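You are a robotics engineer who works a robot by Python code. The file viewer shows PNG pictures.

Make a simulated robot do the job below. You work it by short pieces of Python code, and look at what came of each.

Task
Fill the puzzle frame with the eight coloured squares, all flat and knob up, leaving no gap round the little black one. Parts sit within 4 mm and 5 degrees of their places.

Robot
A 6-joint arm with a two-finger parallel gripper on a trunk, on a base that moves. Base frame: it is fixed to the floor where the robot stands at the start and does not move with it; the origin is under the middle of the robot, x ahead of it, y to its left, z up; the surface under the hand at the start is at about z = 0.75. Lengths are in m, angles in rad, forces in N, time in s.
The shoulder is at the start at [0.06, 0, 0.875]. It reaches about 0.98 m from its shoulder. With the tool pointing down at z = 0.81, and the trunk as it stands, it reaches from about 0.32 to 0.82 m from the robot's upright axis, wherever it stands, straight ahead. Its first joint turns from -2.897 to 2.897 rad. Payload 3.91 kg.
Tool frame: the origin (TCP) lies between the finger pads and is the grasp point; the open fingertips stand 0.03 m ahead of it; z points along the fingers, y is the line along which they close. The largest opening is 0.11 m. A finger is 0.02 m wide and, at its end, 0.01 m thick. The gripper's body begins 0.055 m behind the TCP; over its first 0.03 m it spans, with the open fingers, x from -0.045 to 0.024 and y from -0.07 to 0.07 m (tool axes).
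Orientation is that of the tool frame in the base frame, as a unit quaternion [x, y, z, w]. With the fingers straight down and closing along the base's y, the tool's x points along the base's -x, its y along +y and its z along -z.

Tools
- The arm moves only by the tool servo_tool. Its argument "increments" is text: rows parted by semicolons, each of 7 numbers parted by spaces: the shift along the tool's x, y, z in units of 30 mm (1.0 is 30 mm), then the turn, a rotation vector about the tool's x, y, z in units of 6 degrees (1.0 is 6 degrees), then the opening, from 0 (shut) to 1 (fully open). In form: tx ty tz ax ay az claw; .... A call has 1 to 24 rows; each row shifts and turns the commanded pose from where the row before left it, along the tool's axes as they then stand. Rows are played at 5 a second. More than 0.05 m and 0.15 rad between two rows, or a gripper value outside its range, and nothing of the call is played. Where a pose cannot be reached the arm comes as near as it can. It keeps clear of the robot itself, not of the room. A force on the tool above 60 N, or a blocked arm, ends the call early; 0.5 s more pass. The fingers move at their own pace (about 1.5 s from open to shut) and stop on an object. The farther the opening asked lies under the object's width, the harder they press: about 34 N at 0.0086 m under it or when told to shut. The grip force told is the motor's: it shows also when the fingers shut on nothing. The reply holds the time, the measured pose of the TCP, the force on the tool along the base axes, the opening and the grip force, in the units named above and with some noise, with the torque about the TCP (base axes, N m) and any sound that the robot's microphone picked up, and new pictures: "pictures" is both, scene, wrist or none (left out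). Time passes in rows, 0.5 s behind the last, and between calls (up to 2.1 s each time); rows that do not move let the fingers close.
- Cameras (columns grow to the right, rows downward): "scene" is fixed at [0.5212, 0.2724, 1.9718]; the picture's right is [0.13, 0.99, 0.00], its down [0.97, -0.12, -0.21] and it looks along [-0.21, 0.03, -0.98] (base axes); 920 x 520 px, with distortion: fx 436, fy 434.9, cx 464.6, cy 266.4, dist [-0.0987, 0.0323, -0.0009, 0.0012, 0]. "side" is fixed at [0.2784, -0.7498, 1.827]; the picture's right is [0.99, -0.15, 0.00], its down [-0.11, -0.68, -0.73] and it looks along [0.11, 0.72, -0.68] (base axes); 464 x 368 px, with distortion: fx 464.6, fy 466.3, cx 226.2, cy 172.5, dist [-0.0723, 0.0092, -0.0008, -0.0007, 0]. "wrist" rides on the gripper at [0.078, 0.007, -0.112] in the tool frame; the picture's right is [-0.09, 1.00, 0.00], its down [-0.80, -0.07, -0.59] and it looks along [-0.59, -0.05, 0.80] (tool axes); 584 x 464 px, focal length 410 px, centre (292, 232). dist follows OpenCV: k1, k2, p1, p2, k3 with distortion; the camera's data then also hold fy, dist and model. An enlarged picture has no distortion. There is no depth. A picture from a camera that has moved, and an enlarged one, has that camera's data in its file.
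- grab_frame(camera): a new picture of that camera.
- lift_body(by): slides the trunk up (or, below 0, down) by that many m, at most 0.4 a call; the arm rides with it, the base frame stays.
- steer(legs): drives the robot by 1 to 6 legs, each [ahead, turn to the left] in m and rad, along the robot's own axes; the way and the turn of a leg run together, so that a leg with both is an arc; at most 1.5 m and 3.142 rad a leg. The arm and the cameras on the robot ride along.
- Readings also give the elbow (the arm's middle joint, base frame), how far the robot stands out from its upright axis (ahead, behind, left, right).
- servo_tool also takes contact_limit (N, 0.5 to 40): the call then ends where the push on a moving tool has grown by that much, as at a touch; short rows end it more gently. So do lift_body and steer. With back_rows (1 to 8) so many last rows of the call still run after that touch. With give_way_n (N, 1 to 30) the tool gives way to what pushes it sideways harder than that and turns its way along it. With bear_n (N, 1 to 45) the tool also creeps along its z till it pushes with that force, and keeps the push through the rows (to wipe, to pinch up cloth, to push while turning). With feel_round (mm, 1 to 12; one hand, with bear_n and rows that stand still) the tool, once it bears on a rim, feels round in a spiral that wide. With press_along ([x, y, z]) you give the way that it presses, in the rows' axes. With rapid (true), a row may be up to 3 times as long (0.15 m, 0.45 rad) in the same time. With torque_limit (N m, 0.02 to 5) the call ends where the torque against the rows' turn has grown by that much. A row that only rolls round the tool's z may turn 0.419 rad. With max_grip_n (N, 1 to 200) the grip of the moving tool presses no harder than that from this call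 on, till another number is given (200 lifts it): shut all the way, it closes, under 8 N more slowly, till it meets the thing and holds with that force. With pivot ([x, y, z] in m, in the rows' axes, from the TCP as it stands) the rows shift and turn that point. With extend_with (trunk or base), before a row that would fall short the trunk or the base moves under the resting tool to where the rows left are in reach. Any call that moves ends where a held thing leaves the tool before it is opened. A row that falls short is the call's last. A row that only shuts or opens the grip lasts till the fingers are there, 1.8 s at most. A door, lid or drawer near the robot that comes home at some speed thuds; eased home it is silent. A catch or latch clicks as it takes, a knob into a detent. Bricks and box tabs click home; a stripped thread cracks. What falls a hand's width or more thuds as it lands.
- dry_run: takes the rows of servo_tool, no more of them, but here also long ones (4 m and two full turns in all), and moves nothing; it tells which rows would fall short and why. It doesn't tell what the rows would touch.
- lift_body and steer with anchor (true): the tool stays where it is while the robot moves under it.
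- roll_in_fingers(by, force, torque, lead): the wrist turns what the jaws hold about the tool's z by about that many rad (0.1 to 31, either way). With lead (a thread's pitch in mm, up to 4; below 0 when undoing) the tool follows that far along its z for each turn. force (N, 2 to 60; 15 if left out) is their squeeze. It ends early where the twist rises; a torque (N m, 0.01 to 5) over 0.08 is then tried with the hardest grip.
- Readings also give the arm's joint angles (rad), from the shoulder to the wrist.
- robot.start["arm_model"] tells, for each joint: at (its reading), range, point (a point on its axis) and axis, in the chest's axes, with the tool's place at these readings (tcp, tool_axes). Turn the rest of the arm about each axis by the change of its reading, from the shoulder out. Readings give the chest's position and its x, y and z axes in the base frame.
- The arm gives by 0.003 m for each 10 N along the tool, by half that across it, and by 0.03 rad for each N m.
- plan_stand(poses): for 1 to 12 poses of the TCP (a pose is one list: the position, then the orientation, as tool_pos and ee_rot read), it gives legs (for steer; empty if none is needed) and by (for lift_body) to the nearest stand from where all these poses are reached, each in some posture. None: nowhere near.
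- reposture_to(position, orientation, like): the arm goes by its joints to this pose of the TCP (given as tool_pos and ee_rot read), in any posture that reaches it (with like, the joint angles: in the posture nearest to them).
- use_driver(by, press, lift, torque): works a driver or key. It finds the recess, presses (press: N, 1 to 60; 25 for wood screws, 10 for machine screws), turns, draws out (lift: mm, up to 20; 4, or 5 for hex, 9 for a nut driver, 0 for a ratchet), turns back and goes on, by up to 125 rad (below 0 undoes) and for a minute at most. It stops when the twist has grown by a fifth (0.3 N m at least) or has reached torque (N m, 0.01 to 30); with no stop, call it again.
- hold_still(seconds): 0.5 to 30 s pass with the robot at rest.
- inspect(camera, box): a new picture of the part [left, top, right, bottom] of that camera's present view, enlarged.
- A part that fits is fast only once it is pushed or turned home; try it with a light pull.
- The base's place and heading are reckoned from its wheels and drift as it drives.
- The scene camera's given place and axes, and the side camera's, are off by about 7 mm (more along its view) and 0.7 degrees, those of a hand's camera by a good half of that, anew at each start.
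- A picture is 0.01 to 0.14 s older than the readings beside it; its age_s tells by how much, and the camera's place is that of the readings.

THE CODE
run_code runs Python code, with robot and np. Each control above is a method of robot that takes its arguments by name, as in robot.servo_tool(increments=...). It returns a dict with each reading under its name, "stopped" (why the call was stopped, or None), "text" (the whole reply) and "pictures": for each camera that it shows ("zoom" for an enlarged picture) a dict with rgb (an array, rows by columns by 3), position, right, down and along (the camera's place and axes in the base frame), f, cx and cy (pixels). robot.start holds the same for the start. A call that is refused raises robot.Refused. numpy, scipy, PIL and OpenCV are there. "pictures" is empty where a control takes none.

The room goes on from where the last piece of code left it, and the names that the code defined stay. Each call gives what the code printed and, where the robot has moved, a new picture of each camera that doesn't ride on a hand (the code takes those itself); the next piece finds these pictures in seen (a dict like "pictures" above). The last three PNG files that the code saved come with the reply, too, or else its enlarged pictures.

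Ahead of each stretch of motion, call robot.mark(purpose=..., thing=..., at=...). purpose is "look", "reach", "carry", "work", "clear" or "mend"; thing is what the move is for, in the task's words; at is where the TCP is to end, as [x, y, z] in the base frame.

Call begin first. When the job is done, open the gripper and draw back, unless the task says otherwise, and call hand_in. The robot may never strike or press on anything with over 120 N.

Request:
begin()

```text
The code runs in /workdir/runs/start0.
clock: 0.0
tool_pos: [0.2429, 0.3672, 1.0602]
ee_rot: [0.0, 1.0, 0.0, 0.0]
ft_force: [0.2, -0.3, -0.2]
torque: [0.01, -0.03, -0.02]
finger_gap: 0.1097
gripper_force: 0.1
joint angles: [-1.108, 0.002, 0.0, 1.698, 0.0, 1.442, 1.108]
elbow: [0.0756, 0.0324, 1.2755]
trunk travel left (down, up): [-0.3, 0.31]
robot x, y, heading: [-0.0021, -0.0018, -0.0]
stands out: [0.295, 0.26, 0.437, 0.263]
chest position: [0.0007, -0.0003, 0.8755]
chest axes: [[1.0, 0.0, 0.0], [0.0, 1.0, -0.0001], [0.0, 0.0001, 1.0]]
at 0 s; pictures: scene, side
```

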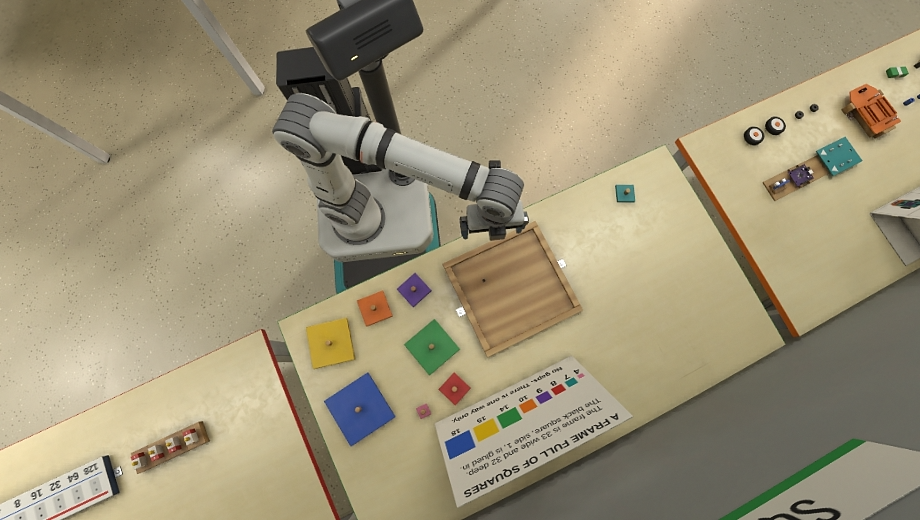

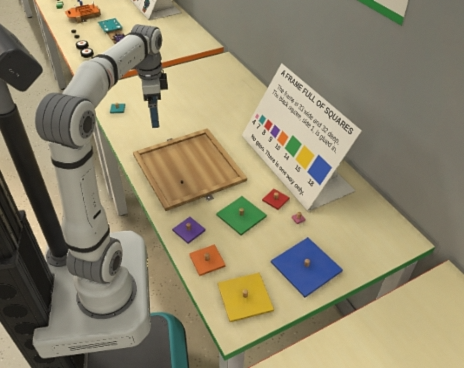

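```python
print(robot.start.keys())
print(robot.start['text'])
print(robot.start['arm_model'])
for k,v in robot.start['pictures'].items():
    print(k,{a:b for a,b in v.items() if a!='rgb'})
from PIL import Image
r=robot.inspect(camera='scene',box=[430,210,600,370])
print(r['text'])
z=r['pictures']['zoom']; print({a:b for a,b in z.items() if a!='rgb'}, z['rgb'].shape)
Image.fromarray(z['rgb']).save('a.png'); zf=z
r=robot.inspect(camera='scene',box=[290,260,490,460])
z=r['pictures']['zoom']; Image.fromarray(z['rgb']).save('b.png'); zb=z
r=robot.inspect(camera='side',box=[230,50,380,220])
z=r['pictures']['zoom']; Image.fromarray(z['rgb']).save('c.png')
```

```text
dict_keys(['stopped', 'text', 'clock', 'tool_pos', 'ee_rot', 'ft_force', 'torque', 'finger_gap', 'gripper_force', 'joint angles', 'elbow', 'trunk travel left (down, up)', 'robot x, y, heading', 'stands out', 'chest position', 'chest axes', 'pictures', 'arm_model'])
clock: 0.0
tool_pos: [0.2429, 0.3672, 1.0602]
ee_rot: [0.0, 1.0, 0.0, 0.0]
ft_force: [0.2, -0.3, -0.2]
torque: [0.01, -0.03, -0.02]
finger_gap: 0.1097
gripper_force: 0.1
joint angles: [-1.108, 0.002, 0.0, 1.698, 0.0, 1.442, 1.108]
elbow: [0.0756, 0.0324, 1.2755]
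trunk travel left (down, up): [-0.3, 0.31]
robot x, y, heading: [-0.0021, -0.0018, -0.0]
stands out: [0.295, 0.26, 0.437, 0.263]
chest position: [0.0007, -0.0003, 0.8755]
chest axes: [[1.0, 0.0, 0.0], [0.0, 1.0, -0.0001], [0.0, 0.0001, 1.0]]
{'at': [-1.10863, 0.0014, 0.0, 1.69768, 0.0, 1.44234, 1.10846], 'range': [[-2.86234, 2.86234], [-1.46608, 2.05949], [0.0, 0.0], [0.03491, 2.56563], [-2.86234, 2.86234], [-2.00713, 2.00713], [-3.00197, 3.00197]], 'point': [[0.06, 0.0, -0.1598], [0.06, -0.0001, 0.0002], [0.0601, 0.0001, 0.1202], [0.0771, 0.0343, 0.4001], [0.1316, 0.1437, 0.4224], [0.2429, 0.3671, 0.3902], [0.2429, 0.3671, 0.3202]], 'axis': [[0.0, 0.0001, -1.0], [-0.8951, 0.446, 0.0], [0.0, 0.0, 0.0], [-0.8951, 0.446, 0.0], [0.4423, 0.8877, -0.128], [-0.8951, 0.446, 0.0], [0.0001, 0.0001, -1.0]], 'slides': [False, False, False, False, False, False, False], 'tcp': [0.2429, 0.3671, 0.1852], 'tool_axes': [[-1.0, 0.0, -0.0001], [0.0, 1.0, 0.0001], [0.0001, 0.0001, -1.0]]}
scene {'position': array([0.5212, 0.2724, 1.9718]), 'right': array([0.1262, 0.992 , 0.    ]), 'down': array([ 0.9694, -0.1234, -0.2121]), 'along': array([-0.2104,  0.0268, -0.9772]), 'f': 436.0, 'cx': 464.6, 'cy': 266.4, 'fy': 434.9, 'dist': array([-0.0987,  0.0323, -0.0009,  0.0012,  0.    ]), 'model': 'radial', 'age_s': 0.084}
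wrist {'position': array([0.1641, 0.3741, 1.1709]), 'right': array([8.850e-02, 9.961e-01, 5.000e-04]), 'down': array([ 0.8012, -0.0714,  0.5941]), 'along': array([ 0.5918, -0.0523, -0.8044]), 'f': 410.2, 'cx': 292.0, 'cy': 232.0, 'age_s': 0.043}
side {'position': array([ 0.2784, -0.7498,  1.827 ]), 'right': array([ 0.9881, -0.154 ,  0.    ]), 'down': array([-0.1054, -0.6764, -0.729 ]), 'along': array([ 0.1123,  0.7203, -0.6845]), 'f': 464.6, 'cx': 226.2, 'cy': 172.5, 'fy': 466.3, 'dist': array([-0.0723,  0.0092, -0.0008, -0.0007,  0.    ]), 'model': 'radial', 'age_s': 0.044}
3.18 times; it has an f, cx and cy of its own
{'position': array([0.5212, 0.2724, 1.9718]), 'right': array([0.1262, 0.992 , 0.    ]), 'down': array([ 0.9694, -0.1234, -0.2121]), 'along': array([-0.2104,  0.0268, -0.9772]), 'f': 1387.8, 'cx': 296.9, 'cy': 181.7, 'age_s': 0.084} (518, 920, 3)
at 0 s; pictures: a.png, b.png, c.png
```

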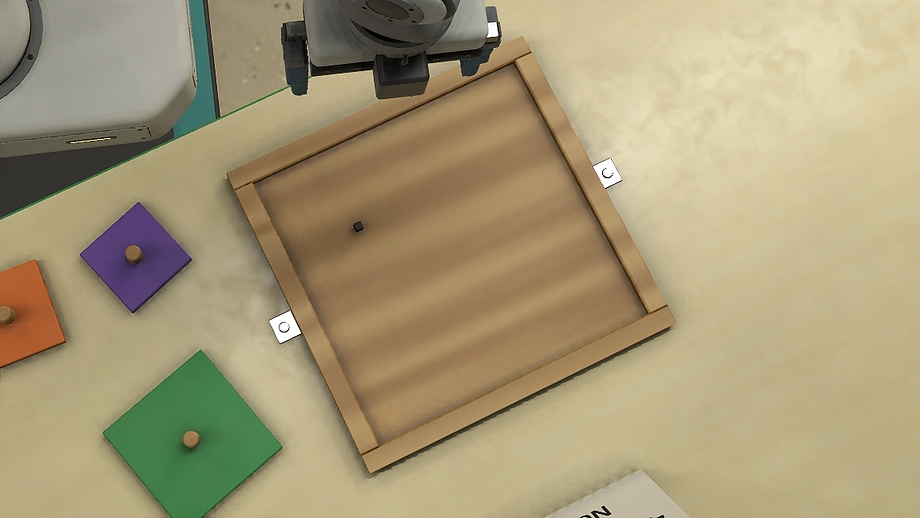

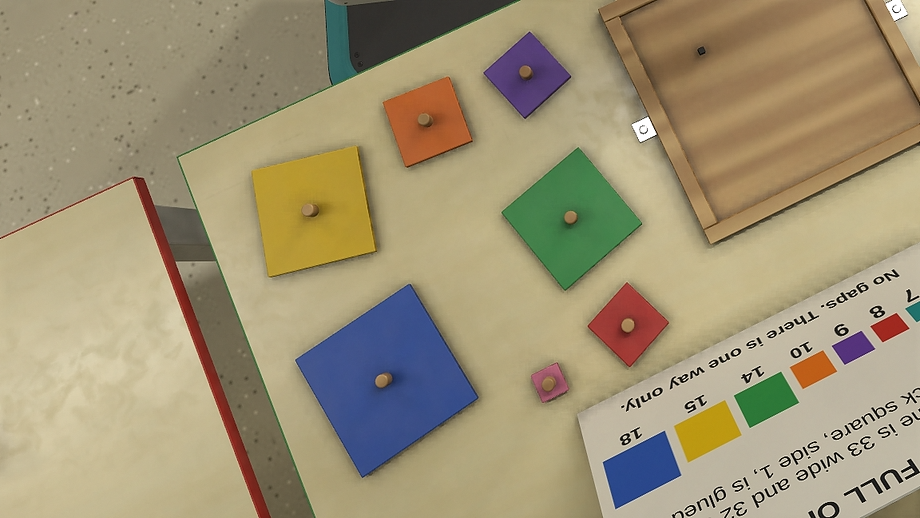

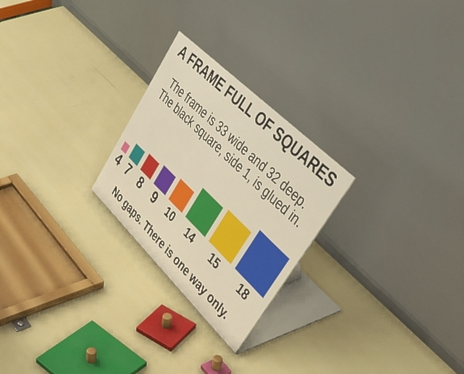

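```python
import cv2
def save(z,n): Image.fromarray(z['rgb']).save(n)
def meta(z): return {a:b for a,b in z.items() if a!='rgb'}
w0=robot.grab_frame(camera='wrist')['pictures']['wrist']; save(w0,'a.png'); print(meta(w0))
r=robot.inspect(camera='side',box=[125,120,255,220]); zs1=r['pictures']['zoom']; save(zs1,'b.png'); print(meta(zs1))
r=robot.inspect(camera='side',box=[165,185,350,330]); zs2=r['pictures']['zoom']; save(zs2,'c.png'); print(meta(zs2))
```

```text
{'position': array([0.1641, 0.3741, 1.1709]), 'right': array([8.850e-02, 9.961e-01, 5.000e-04]), 'down': array([ 0.8012, -0.0714,  0.5941]), 'along': array([ 0.5918, -0.0523, -0.8044]), 'f': 410.2, 'cx': 292.0, 'cy': 232.0, 'age_s': 0.043}
{'position': array([ 0.2784, -0.7498,  1.827 ]), 'right': array([ 0.9881, -0.154 ,  0.    ]), 'down': array([-0.1054, -0.6764, -0.729 ]), 'along': array([ 0.1123,  0.7203, -0.6845]), 'f': 1652.7, 'cx': 361.4, 'cy': 195.7, 'age_s': 0.044}
{'position': array([ 0.2784, -0.7498,  1.827 ]), 'right': array([ 0.9881, -0.154 ,  0.    ]), 'down': array([-0.1054, -0.6764, -0.729 ]), 'along': array([ 0.1123,  0.7203, -0.6845]), 'f': 1150.3, 'cx': 152.9, 'cy': -25.9, 'age_s': 0.044}
at 0 s; pictures: a.png, b.png, c.png
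```

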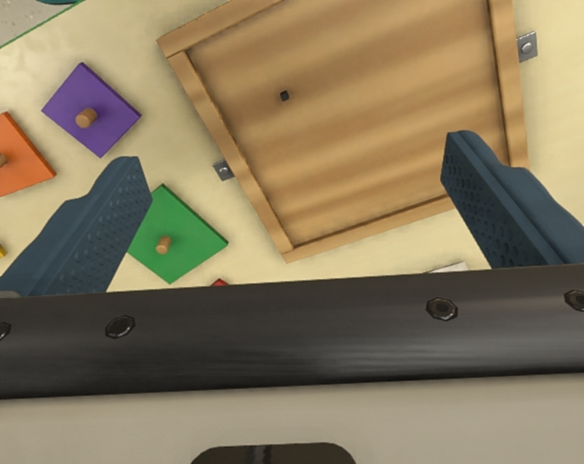

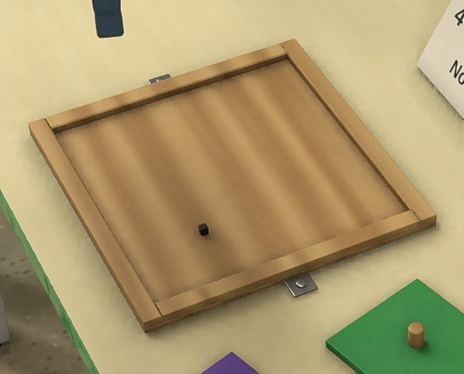

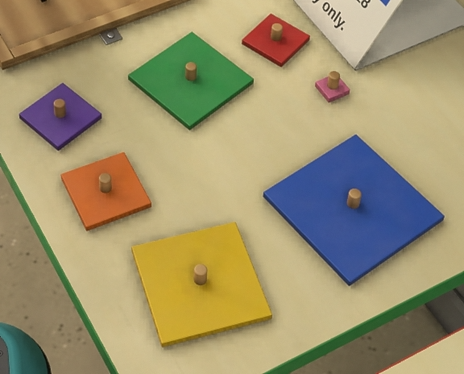

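```python
def ray(c,u,v):
    if 'dist' in c and c.get('dist') is not None:
        K=np.array([[c['f'],0,c['cx']],[0,c.get('fy',c['f']),c['cy']],[0,0,1.]])
        x,y=cv2.undistortPoints(np.array([[[u,v]]],float),K,np.array(c['dist'],float))[0,0]
    else:
        x=(u-c['cx'])/c['f']; y=(v-c['cy'])/c['f']
    return np.array(c['along'])+x*np.array(c['right'])+y*np.array(c['down'])
def onz(c,u,v,z):
    d=ray(c,u,v); p=np.array(c['position']); return p+d*(z-p[2])/d[2]
def tri(obs):
    A=np.zeros((3,3));b=np.zeros(3)
    for c,u,v in obs:
        d=ray(c,u,v); d/=np.linalg.norm(d); M=np.eye(3)-np.outer(d,d); A+=M; b+=M@np.array(c['position'])
    return np.linalg.solve(A,b)
for p in [(254,183),(516,60),(650,311),(380,445),(358,226)]:
    print(onz(zf,*p,0.76))
print(tri([(zf,358,226),(zs1,203,227)]),tri([(zf,358,226),(w0,284,95)]))
Z={}
Z['fr']=robot.inspect(camera='scene',box=[435,215,590,362])['pictures']['zoom']
for n,(u,v) in dict(fa=(470,270),fb=(530,245),fc=(565,300),fd=(490,335)).items():
    Z[n]=robot.inspect(camera='scene',box=[u-76,v-43,u+76,v+43])['pictures']['zoom']; print(n,meta(Z[n])['f'])
save(Z['fa'],'a.png');save(Z['fb'],'b.png');save(Z['fd'],'c.png')
```

```text
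[0.25663068 0.26746485 0.76      ]
[0.1729493  0.51793801 0.76      ]
[0.41426977 0.5977864  0.76      ]
[0.49866086 0.34718211 0.76      ]
[0.30703549 0.35434089 0.76      ]
[0.30444358 0.35494914 0.75802859] [0.30313675 0.35461443 0.7393759 ]
fa 2606.8
fb 2588.1
fc 2572.3
fd 2577.6
at 0 s; pictures: a.png, b.png, c.png
```

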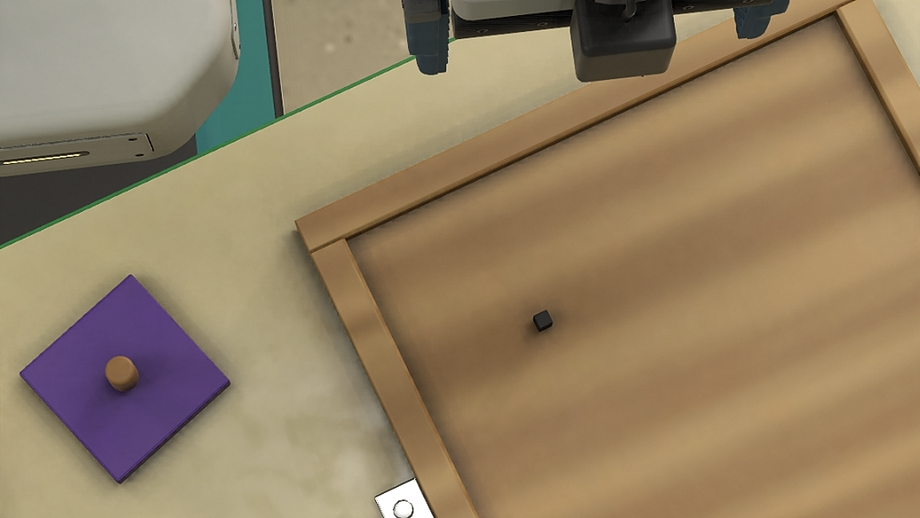

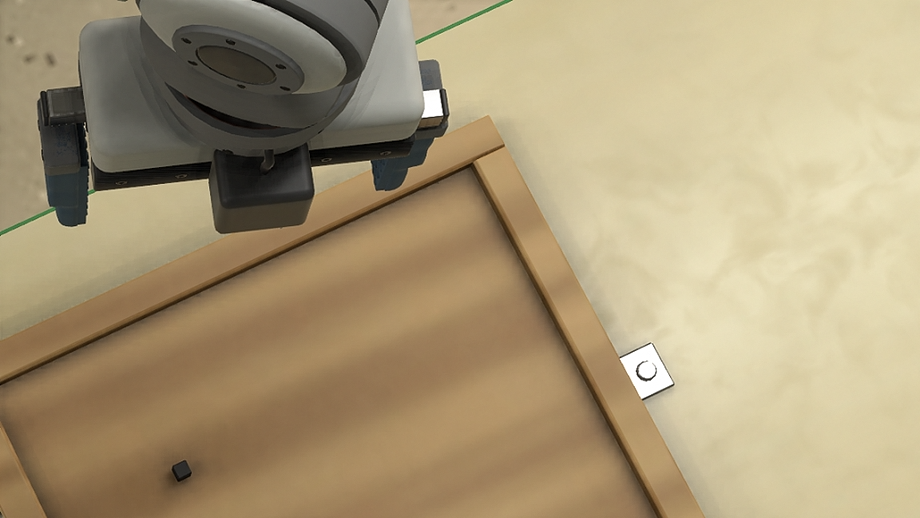

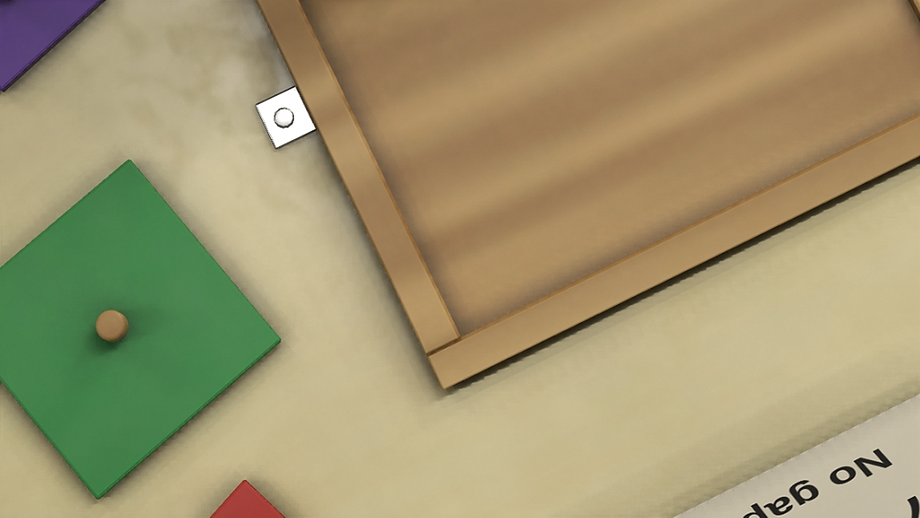

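```python
PS=dict(purple=(414,290),orange=(374,308),yellow=(330,343),blue=(359,409),green=(432,347),red=(455,389),pink=(423,410),teal=(625,193))
PD=dict(purple=(189,229),orange=(207,259),yellow=(245,296),blue=(307,265),green=(241,214),red=(276,198),pink=(298,218),teal=(118,108))
N=dict(purple=9,orange=10,yellow=15,blue=18,green=14,red=8,pink=4,teal=7)
ZS={};ZD={}
for n,(u,v) in PS.items():
    ZS[n]=robot.inspect(camera='scene',box=[u-76,v-43,u+76,v+43])['pictures']['zoom']
for n,(u,v) in PD.items():
    ZD[n]=robot.inspect(camera='side',box=[u-40,v-32,u+40,v+32])['pictures']['zoom']
def mosaic(ims,cols):
    h=max(i.shape[0] for i in ims);w=max(i.shape[1] for i in ims)
    rows=(len(ims)+cols-1)//cols
    M=np.zeros((rows*h,cols*w,3),np.uint8)
    for k,i in enumerate(ims): M[k//cols*h:k//cols*h+i.shape[0],k%cols*w:k%cols*w+i.shape[1]]=i
    return M
Image.fromarray(mosaic([ZS[n]['rgb'][:,200:720] for n in PS],4)).save('a.png')
Image.fromarray(mosaic([ZD[n]['rgb'] for n in PS],4)).save('b.png')
r=robot.inspect(camera='wrist',box=[30,50,160,170]); zw=r['pictures']['zoom']; save(zw,'c.png'); print(meta(zw))
```

```text
{'position': array([0.1641, 0.3741, 1.1709]), 'right': array([8.850e-02, 9.961e-01, 5.000e-04]), 'down': array([ 0.8012, -0.0714,  0.5941]), 'along': array([ 0.5918, -0.0523, -0.8044]), 'f': 1586.0, 'cx': 1053.7, 'cy': 703.7, 'age_s': 0.043}
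at 0 s; pictures: b.png, c.png
```

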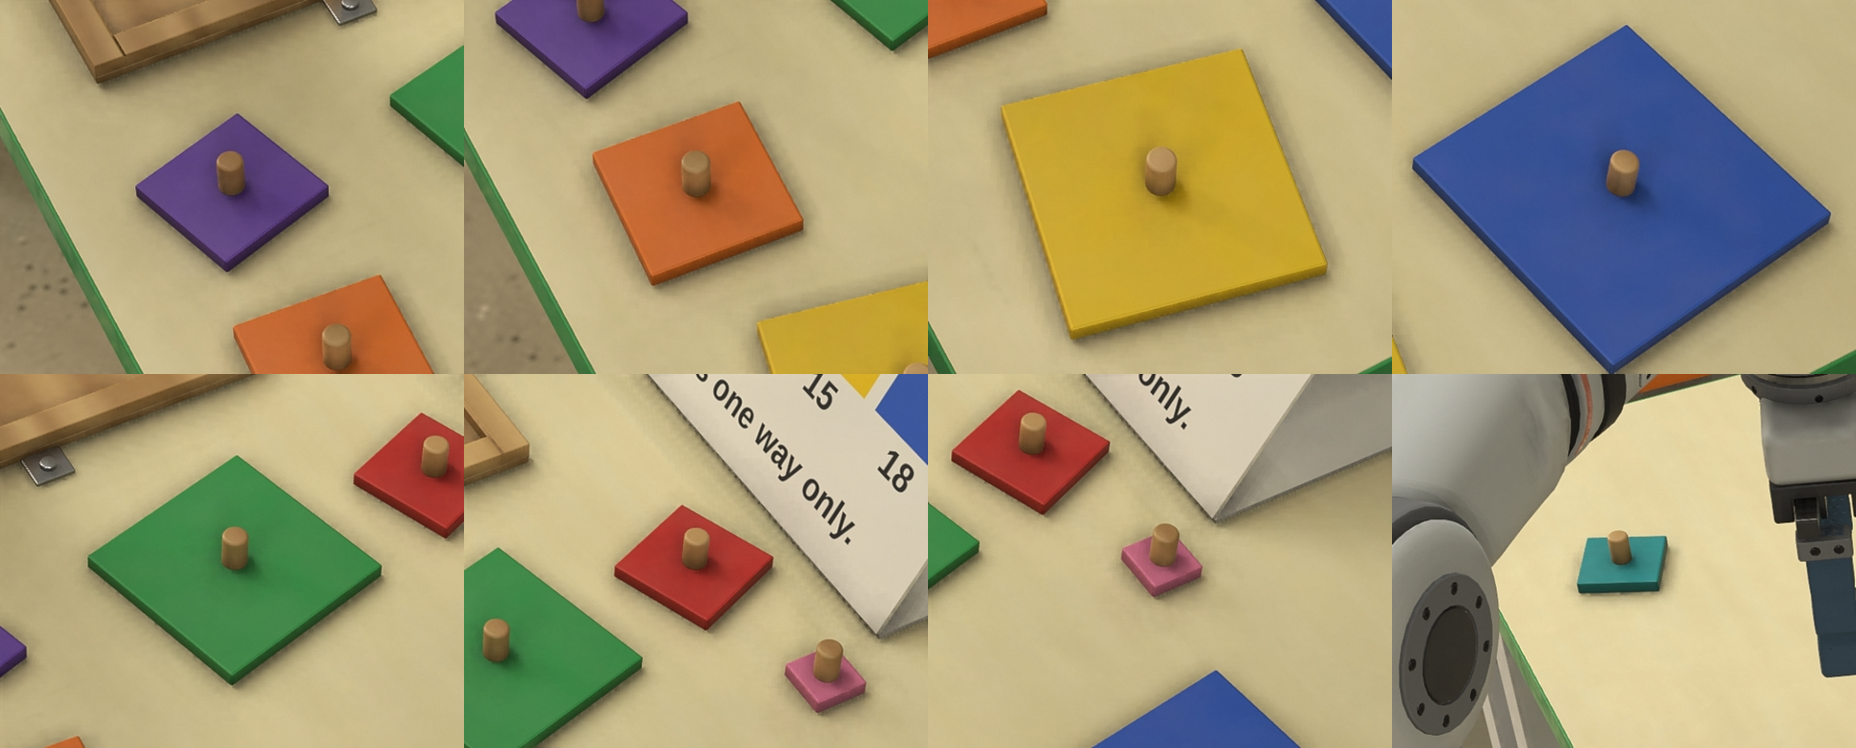

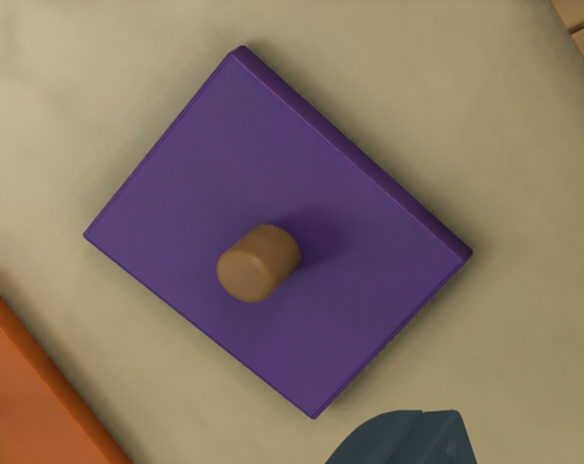

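```python
from scipy.spatial.transform import Rotation as Rot
from scipy.optimize import least_squares
from scipy.ndimage import map_coordinates, gaussian_filter1d
from scipy.spatial import ConvexHull
def camR(c):
    R=np.array([c['right'],c['down'],c['along']],float).T
    U,S,Vt=np.linalg.svd(R); return U@Vt
def corr(c,d):
    # d: dpos(3, cam axes), drot(3, cam axes)
    R=camR(c); R2=R@Rot.from_rotvec(d[3:6]).as_matrix()
    o=dict(c); o['position']=np.array(c['position'])+R@d[:3]; o['right'],o['down'],o['along']=R2.T
    return o
def proj(c,P):
    P=np.atleast_2d(P)-np.array(c['position'])
    x=P@np.array(c['right']);y=P@np.array(c['down']);z=P@np.array(c['along'])
    x=x/z;y=y/z
    if c.get('dist') is not None:
        k1,k2,p1,p2,k3=c['dist']; r2=x*x+y*y; s=1+k1*r2+k2*r2*r2+k3*r2**3
        x,y=x*s+2*p1*x*y+p2*(r2+2*x*x), y*s+p1*(r2+2*y*y)+2*p2*x*y
    return np.stack([c['cx']+c['f']*x,c['cy']+c.get('fy',c['f'])*y],1)
def boxpts(x,y,yaw,s,z0,z1):
    cs,sn=np.cos(yaw),np.sin(yaw)
    q=np.array([[1,1],[-1,1],[-1,-1],[1,-1]])*s/2
    q=q@np.array([[cs,sn],[-sn,cs]])+[x,y]
    return np.vstack([np.c_[q,[z1]*4],np.c_[q,[z0]*4]])
HUE=dict(purple=(120,145),orange=(5,14),yellow=(19,28),blue=(103,120),green=(55,80),red=(174,184),pink=(160,175),teal=(84,98))
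def seg(c,n,smin=None):
    h=cv2.cvtColor(cv2.GaussianBlur(c['rgb'],(0,0),1),cv2.COLOR_RGB2HSV).astype(int)
    lo,hi=HUE[n]; H=h[...,0]
    m=((H>=lo)&(H<=hi))|((H+180>=lo)&(H+180<=hi))
    sm=smin or dict(orange=170,yellow=160,pink=70).get(n,100)
    m&=(h[...,1]>sm)&(h[...,2]>35)
    return m.astype(np.uint8)
def rough(c,n,z):
    m=seg(c,n); k,l,st,ce=cv2.connectedComponentsWithStats(m)
    H,W=m.shape
    best=min([i for i in range(1,k) if st[i,4]>800],key=lambda i:np.hypot(ce[i,0]-W/2,ce[i,1]-H/2))
    cn=max(cv2.findContours((l==best).astype(np.uint8),cv2.RETR_EXTERNAL,cv2.CHAIN_APPROX_NONE)[0],key=len)[:,0]
    P=np.array([onz(c,u,v,z)[:2] for u,v in cn])
    (x,y),(a,b),an=cv2.minAreaRect((P*1000).astype(np.float32))
    return x/1000,y/1000,np.radians((an+45)%90-45),a/1000,b/1000
R0={}
for n in PS:
    R0[n]=rough(ZS[n],n,0.754); print(n,np.round(R0[n],4),round(np.degrees(R0[n][2]),1),N[n]*8)
def edgefind(c,p0,p1,half=6,step=4,trim=0.1,mask=None,inner=None,sig=0.8):
    img=c['rgb'].astype(np.float32); H,W=img.shape[:2]
    L=np.linalg.norm(p1-p0); t=(p1-p0)/L; nn=np.array([t[1],-t[0]])
    out=[]
    s=np.arange(-half,half+.01,0.25)
    for a in np.arange(L*trim,L*(1-trim),step):
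        q=p0+t*a
        pts=q[None,None]+s[:,None,None]*nn+np.array([-1.5,-.5,.5,1.5])[None,:,None]*t
        if pts[...,0].min()<1 or pts[...,1].min()<1 or pts[...,0].max()>W-2 or pts[...,1].max()>H-2: continue
        if mask is not None and mask[pts[...,1].round().astype(int),pts[...,0].round().astype(int)].any(): continue
        pr=np.stack([map_coordinates(img[...,k],[pts[...,1],pts[...,0]],order=1).mean(1) for k in range(3)],1)
        g=gaussian_filter1d(pr,sig/0.25,axis=0,order=1,mode='nearest')
        gm=np.linalg.norm(g,axis=1)
        i=gm.argmax()
        if i<2 or i>len(s)-3 or gm[i]<1.0: continue
        d=0.5*(gm[i-1]-gm[i+1])/(gm[i-1]-2*gm[i]+gm[i+1])
        out.append(q+nn*(s[i]+d*0.25))
    return np.array(out).reshape(-1,2)
def linedist(c,P0,P1,pts):
    a,b=proj(c,[P0,P1]); t=(b-a)/np.linalg.norm(b-a)
    return (pts-a)@np.array([t[1],-t[0]])
def hulledges(c,B):
    uv=proj(c,B); h=ConvexHull(uv).vertices
    return [(h[i],h[(i+1)%len(h)]) for i in range(len(h)) if np.linalg.norm(uv[h[i]]-uv[h[(i+1)%len(h)]])>25]
def fitbox(c,p,z0,z1,halfs=(8,4,3),mask=None,fixs=False):
    p=np.array(p,float)
    for half in halfs:
        B=boxpts(*p,z0,z1); uv=proj(c,B)
        E=[(i,j,edgefind(c,uv[i],uv[j],half=half,mask=mask)) for i,j in hulledges(c,B)]
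        E=[e for e in E if len(e[2])]
        s0=p[3]
        def res(q):
            B=boxpts(*q,z0,z1)
            return np.concatenate([linedist(c,B[i],B[j],pt) for i,j,pt in E]+[[(q[3]-s0)*(1e7 if fixs else 1)]])
        r=least_squares(res,p,loss='soft_l1',f_scale=0.3,x_scale=[1e-3,1e-3,1e-2,1e-3]); p=r.x
    return p,E,np.std(r.fun)
FS={}
for n in PS:
    FS[n]=fitbox(ZS[n],[*R0[n][:3],N[n]*.008-.001],0.75,0.758)
    p=FS[n][0]; print(n,np.round(p[:2],4),round(np.degrees(p[2]),2),round(p[3]*1000,2),N[n]*8,round(FS[n][2],2))
```

```text
purple [0.3083 0.155  0.622  0.0703 0.0698] 35.6 72
orange [0.3471 0.0386 0.2567 0.0792 0.0791] 14.7 80
yellow [ 0.4297 -0.0942  0.1098  0.1191  0.1205] 6.3 120
blue [ 0.6167 -0.0278  0.4609  0.1424  0.1434] 26.4 144
green [0.4735 0.1873 0.5798 0.1105 0.1103] 33.2 112
red [0.5937 0.2355 0.7013 0.0623 0.0626] 40.2 64
pink [0.6426 0.145  0.3233 0.0301 0.0303] 18.5 32
teal [ 0.0955  0.8149 -0.1164  0.0545  0.0538] -6.7 56
purple [0.3088 0.1552] 35.67 70.79 72 0.12
orange [0.3467 0.038 ] 14.73 77.32 80 0.29
yellow [ 0.4297 -0.0951] 6.26 117.08 120 0.75
blue [ 0.6163 -0.0275] 26.46 142.35 144 0.16
green [0.4736 0.1876] 33.26 110.85 112 0.47
red [0.5934 0.2355] 40.15 62.85 64 0.1
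pink [0.6426 0.145 ] 18.39 29.92 32 0.43
teal [0.0966 0.8137] -6.71 54.41 56 0.09
at 0 s; pictures: none, as the robot has not moved
```

```python
def overlay(c,segs=(),pts=(),k=2,box=None):
    im=cv2.resize(c['rgb'],None,fx=k,fy=k,interpolation=cv2.INTER_CUBIC)
    f=lambda p:tuple(np.round(((np.array(p)+.5)*k-.5)*16).astype(int))
    for P0,P1 in segs:
        a,b=proj(c,[P0,P1]); cv2.line(im,f(a),f(b),(0,255,255),1,cv2.LINE_AA,4)
    for p in pts: cv2.circle(im,f(p),16,(255,255,255),-1,cv2.LINE_AA,4)
    if box: im=im[box[1]*k:box[3]*k,box[0]*k:box[2]*k]
    return im
ims=[]
for n in ['orange','yellow','pink','green']:
    ims.append(overlay(ZS[n],pts=np.vstack([e[2] for e in FS[n][1]]),box=(260,60,660,460)))
Image.fromarray(mosaic(ims,2)).save('a.png')
ZW={}
for n,b in dict(A=[150,10,250,90],K=[245,60,325,125],D=[245,205,345,285],C=[460,130,560,210]).items():
    ZW[n]=robot.inspect(camera='wrist',box=b)['pictures']['zoom']
Image.fromarray(mosaic([z['rgb'] for z in ZW.values()],2)).save('b.png')
ZDf={}
for n,(u,v) in dict(A=(170,198),B=(150,152),C=(205,138),D=(235,178)).items():
    ZDf[n]=robot.inspect(camera='side',box=[u-39,v-31,u+39,v+31])['pictures']['zoom']
Image.fromarray(cv2.resize(mosaic([z['rgb'] for z in ZDf.values()],2),None,fx=1.5,fy=1.5,interpolation=cv2.INTER_CUBIC)).save('c.png')
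```

```text
at 0 s; pictures: a.png, b.png, c.png
```

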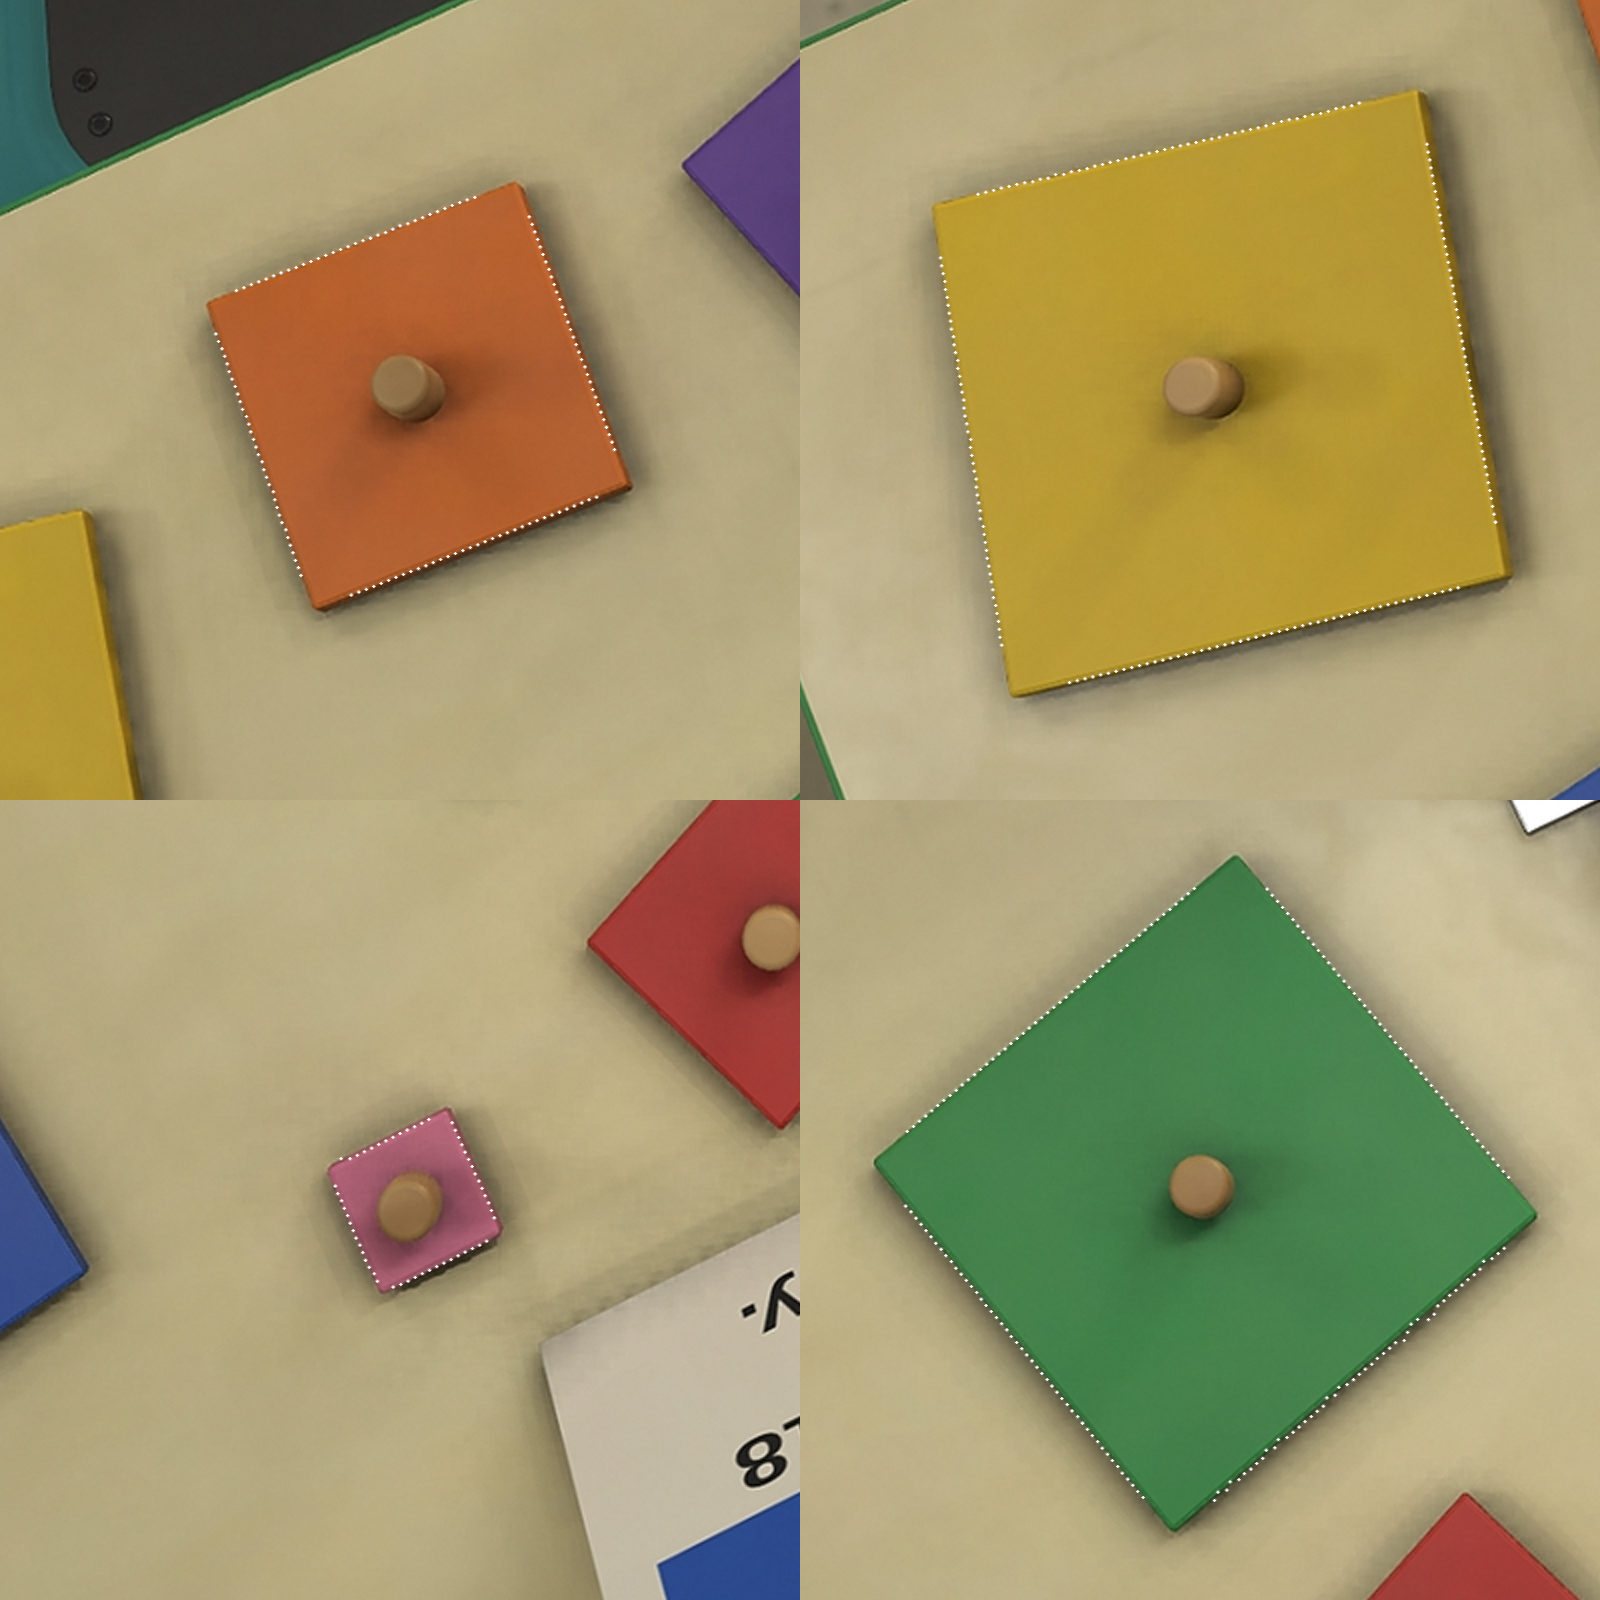

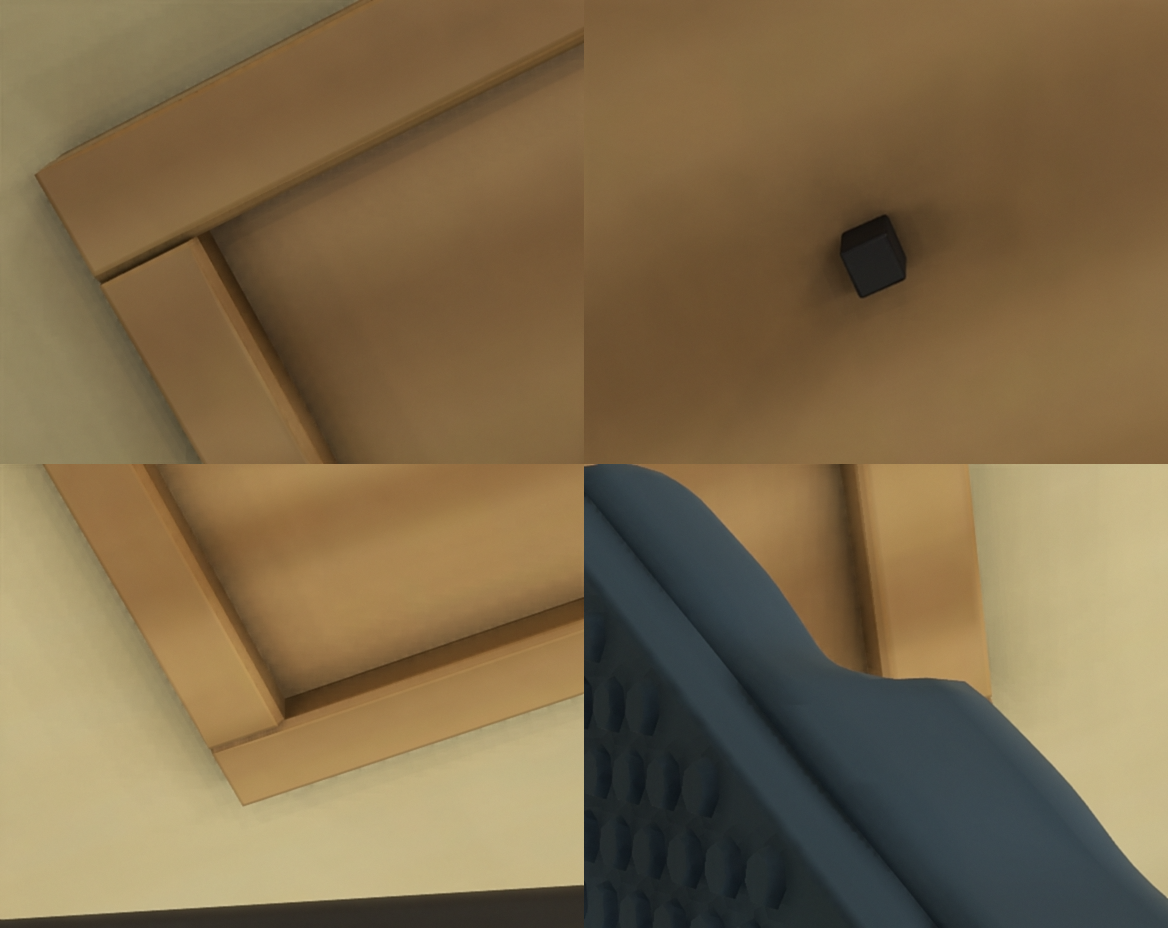

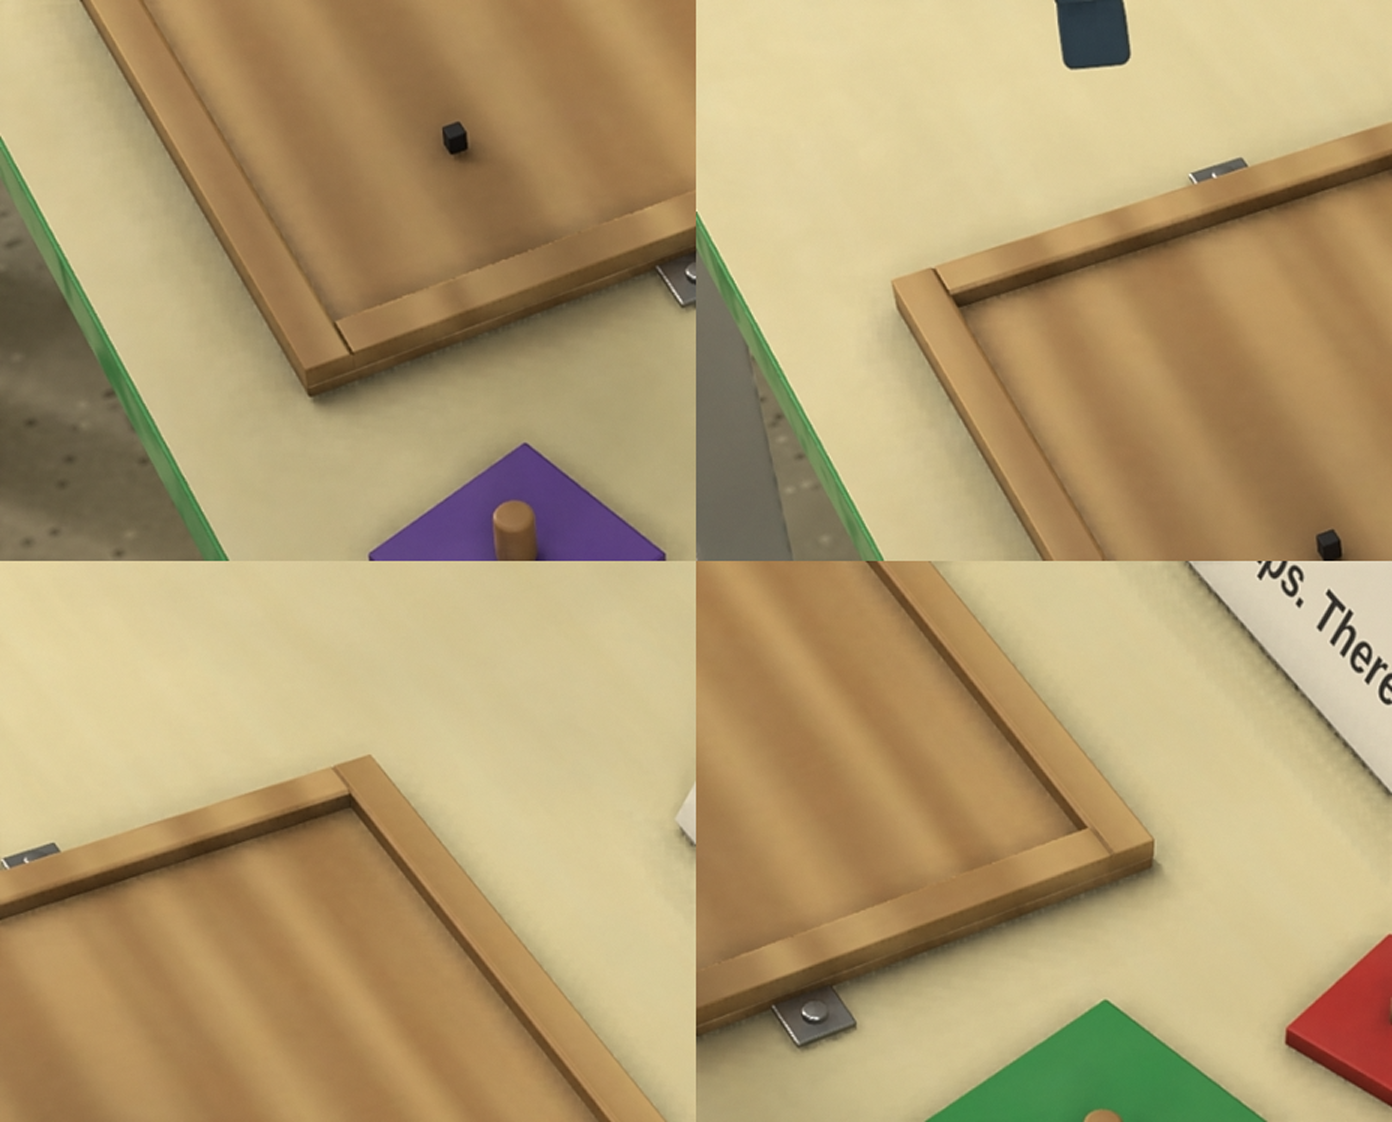

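```python
def edgefind2(c,p0,p1,half=6,step=5,trim=0.12,mask=None,mode='grad',sig=0.8,minG=1.0):
    # normal nn points outward for hull edges
    img=c['rgb'].astype(np.float32); H,W=img.shape[:2]
    L=np.linalg.norm(p1-p0); t=(p1-p0)/L; nn=np.array([t[1],-t[0]])
    out=[]; s=np.arange(-half,half+.01,0.25)
    for a in np.arange(L*trim,L*(1-trim),step):
        q=p0+t*a
        if not(0<q[0]<W and 0<q[1]<H): continue
        pts=q[None,None]+s[:,None,None]*nn+np.array([-2,-1,0,1,2])[None,:,None]*t
        if pts[...,0].min()<1 or pts[...,1].min()<1 or pts[...,0].max()>W-2 or pts[...,1].max()>H-2: continue
        if mask is not None and mask[pts[...,1].round().astype(int),pts[...,0].round().astype(int)].any(): continue
        pr=np.stack([map_coordinates(img[...,k],[pts[...,1],pts[...,0]],order=1).mean(1) for k in range(3)],1)
        if mode=='chroma':
            o=pr[-4:].mean(0); o/=np.linalg.norm(o)
            d=pr-np.outer(pr@o,o); di=d[:6].mean(0)
            if np.linalg.norm(di)<6: continue
            f=d@di/np.linalg.norm(di)/(np.linalg.norm(pr,axis=1)+60)*200
            gm=-gaussian_filter1d(f,sig/0.25,order=1,mode='nearest')
        else:
            gm=np.linalg.norm(gaussian_filter1d(pr,sig/0.25,axis=0,order=1,mode='nearest'),axis=1)
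        i=gm.argmax()
        if i<2 or i>len(s)-3 or gm[i]<minG: continue
        d=0.5*(gm[i-1]-gm[i+1])/(gm[i-1]-2*gm[i]+gm[i+1])
        out.append(q+nn*(s[i]+d*0.25))
    return np.array(out).reshape(-1,2)
def fitbox(c,p,z0,z1,halfs=(10,6,5),mask=None,fixs=False,mode='chroma'):
    p=np.array(p,float)
    for half in halfs:
        B=boxpts(*p,z0,z1); uv=proj(c,B)
        E=[(i,j,edgefind2(c,uv[i],uv[j],half=half,mask=mask,mode=mode)) for i,j in hulledges(c,B)]
        E=[e for e in E if len(e[2])>2]
        s0=p[3]
        def res(q):
            B=boxpts(*q,z0,z1)
            return np.concatenate([linedist(c,B[i],B[j],pt) for i,j,pt in E]+[[(q[3]-s0)*(1e7 if fixs else 1)]])
        r=least_squares(res,p,loss='soft_l1',f_scale=0.3,x_scale=[1e-3,1e-3,1e-2,1e-3]); p=r.x
    return p,E,np.std(r.fun)
FS={};FD={};FW={}
def show(n,F): 
    p=F[0]; print(n,np.round(p[:2],4),round(np.degrees(p[2]),2),round(p[3]*1000,2),N[n]*8,round(F[2],2),[len(e[2]) for e in F[1]])
for n in PS:
    FS[n]=fitbox(ZS[n],[*R0[n][:3],N[n]*.008-.001],0.75,0.758); show(n,FS[n])
for n in PS:
    r0=rough(ZD[n],n,0.754)
    FD[n]=fitbox(ZD[n],[r0[0],r0[1],FS[n][0][2],N[n]*.008-.001],0.75,0.758); show(n,FD[n])
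r0=rough(zw,'purple',0.754); FW['purple']=fitbox(zw,[*r0[:3],0.071],0.75,0.758); show('purple',FW['purple'])
s=lambda u,v,ox,oy:((u-ox+.5)/1.5-.5,(v-oy+.5)/1.5-.5)
print('outerA',tri([(Z['fa'],295,219),(ZDf['A'],*s(306,369,0,0))]),tri([(ZW['A'],36,176),(ZDf['A'],*s(306,369,0,0))]))
print('outerB',tri([(Z['fb'],489,115),(ZDf['B'],*s(892,282,696,0))]))
print('outerD',tri([(Z['fd'],445,387),(ZDf['D'],*s(1154,841,696,561))]))
print('innerA',tri([(Z['fa'],346,239),(ZDf['A'],*s(337,319,0,0))]))
print('innerB',tri([(Z['fb'],475,162),(ZDf['B'],*s(947,291,696,0))]))
print('innerD',tri([(Z['fd'],458,340),(ZDf['D'],*s(1088,828,696,561))]))
```

```text
purple [0.3084 0.1549] 35.69 69.93 72 0.63 [23, 23, 23, 22]
orange [0.3471 0.0386] 14.7 78.39 80 0.27 [26, 25, 26, 25]
yellow [ 0.4298 -0.0941] 6.29 118.63 120 0.12 [38, 39, 38, 39]
blue [ 0.6165 -0.0274] 26.45 142.23 144 0.08 [47, 47, 46, 48]
green [0.4735 0.1876] 33.26 110.25 112 0.14 [37, 37, 36, 37]
red [0.5934 0.2355] 40.2 62.67 64 0.07 [22, 21, 21, 22]
pink [0.6423 0.1452] 18.52 30.97 32 0.15 [11, 11, 11, 11]
teal [0.0954 0.8139] -7.09 52.72 56 1.04 [15, 16, 15, 16]
purple [0.3058 0.1505] 36.2 70.15 72 0.09 [20, 18, 19, 18]
orange [0.3459 0.0335] 15.28 78.75 80 0.05 [25, 21, 24, 21]
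yellow [ 0.4303 -0.0991] 6.85 118.89 120 0.06 [38, 36, 41, 36]
blue [ 0.6173 -0.0302] 26.99 142.24 144 0.23 [44, 39, 43, 41]
green [0.4713 0.1844] 33.79 110.09 112 0.11 [28, 28, 29, 29]
red [0.5913 0.2335] 40.7 62.28 64 0.13 [17, 14, 16, 14]
pink [0.6414 0.1432] 18.63 30.59 32 0.87 [8, 6, 8, 8]
teal [0.0839 0.8124] -5.89 52.7 56 0.18 [7, 8, 7, 12]
purple [0.299  0.1533] 35.83 71.07 72 0.27 [48, 34, 45, 36]
outerA [0.24226305 0.24423868 0.75854937] [0.23837092 0.24194506 0.76061317]
outerB [0.14654333 0.52963729 0.75624986]
outerD [0.5194036  0.33643981 0.75952891]
innerA [0.25467342 0.26723787 0.75774037]
innerB [0.1690186  0.51889118 0.75748412]
innerD [0.49762752 0.34559835 0.76061861]
at 0 s; pictures: none, as the robot has not moved
```

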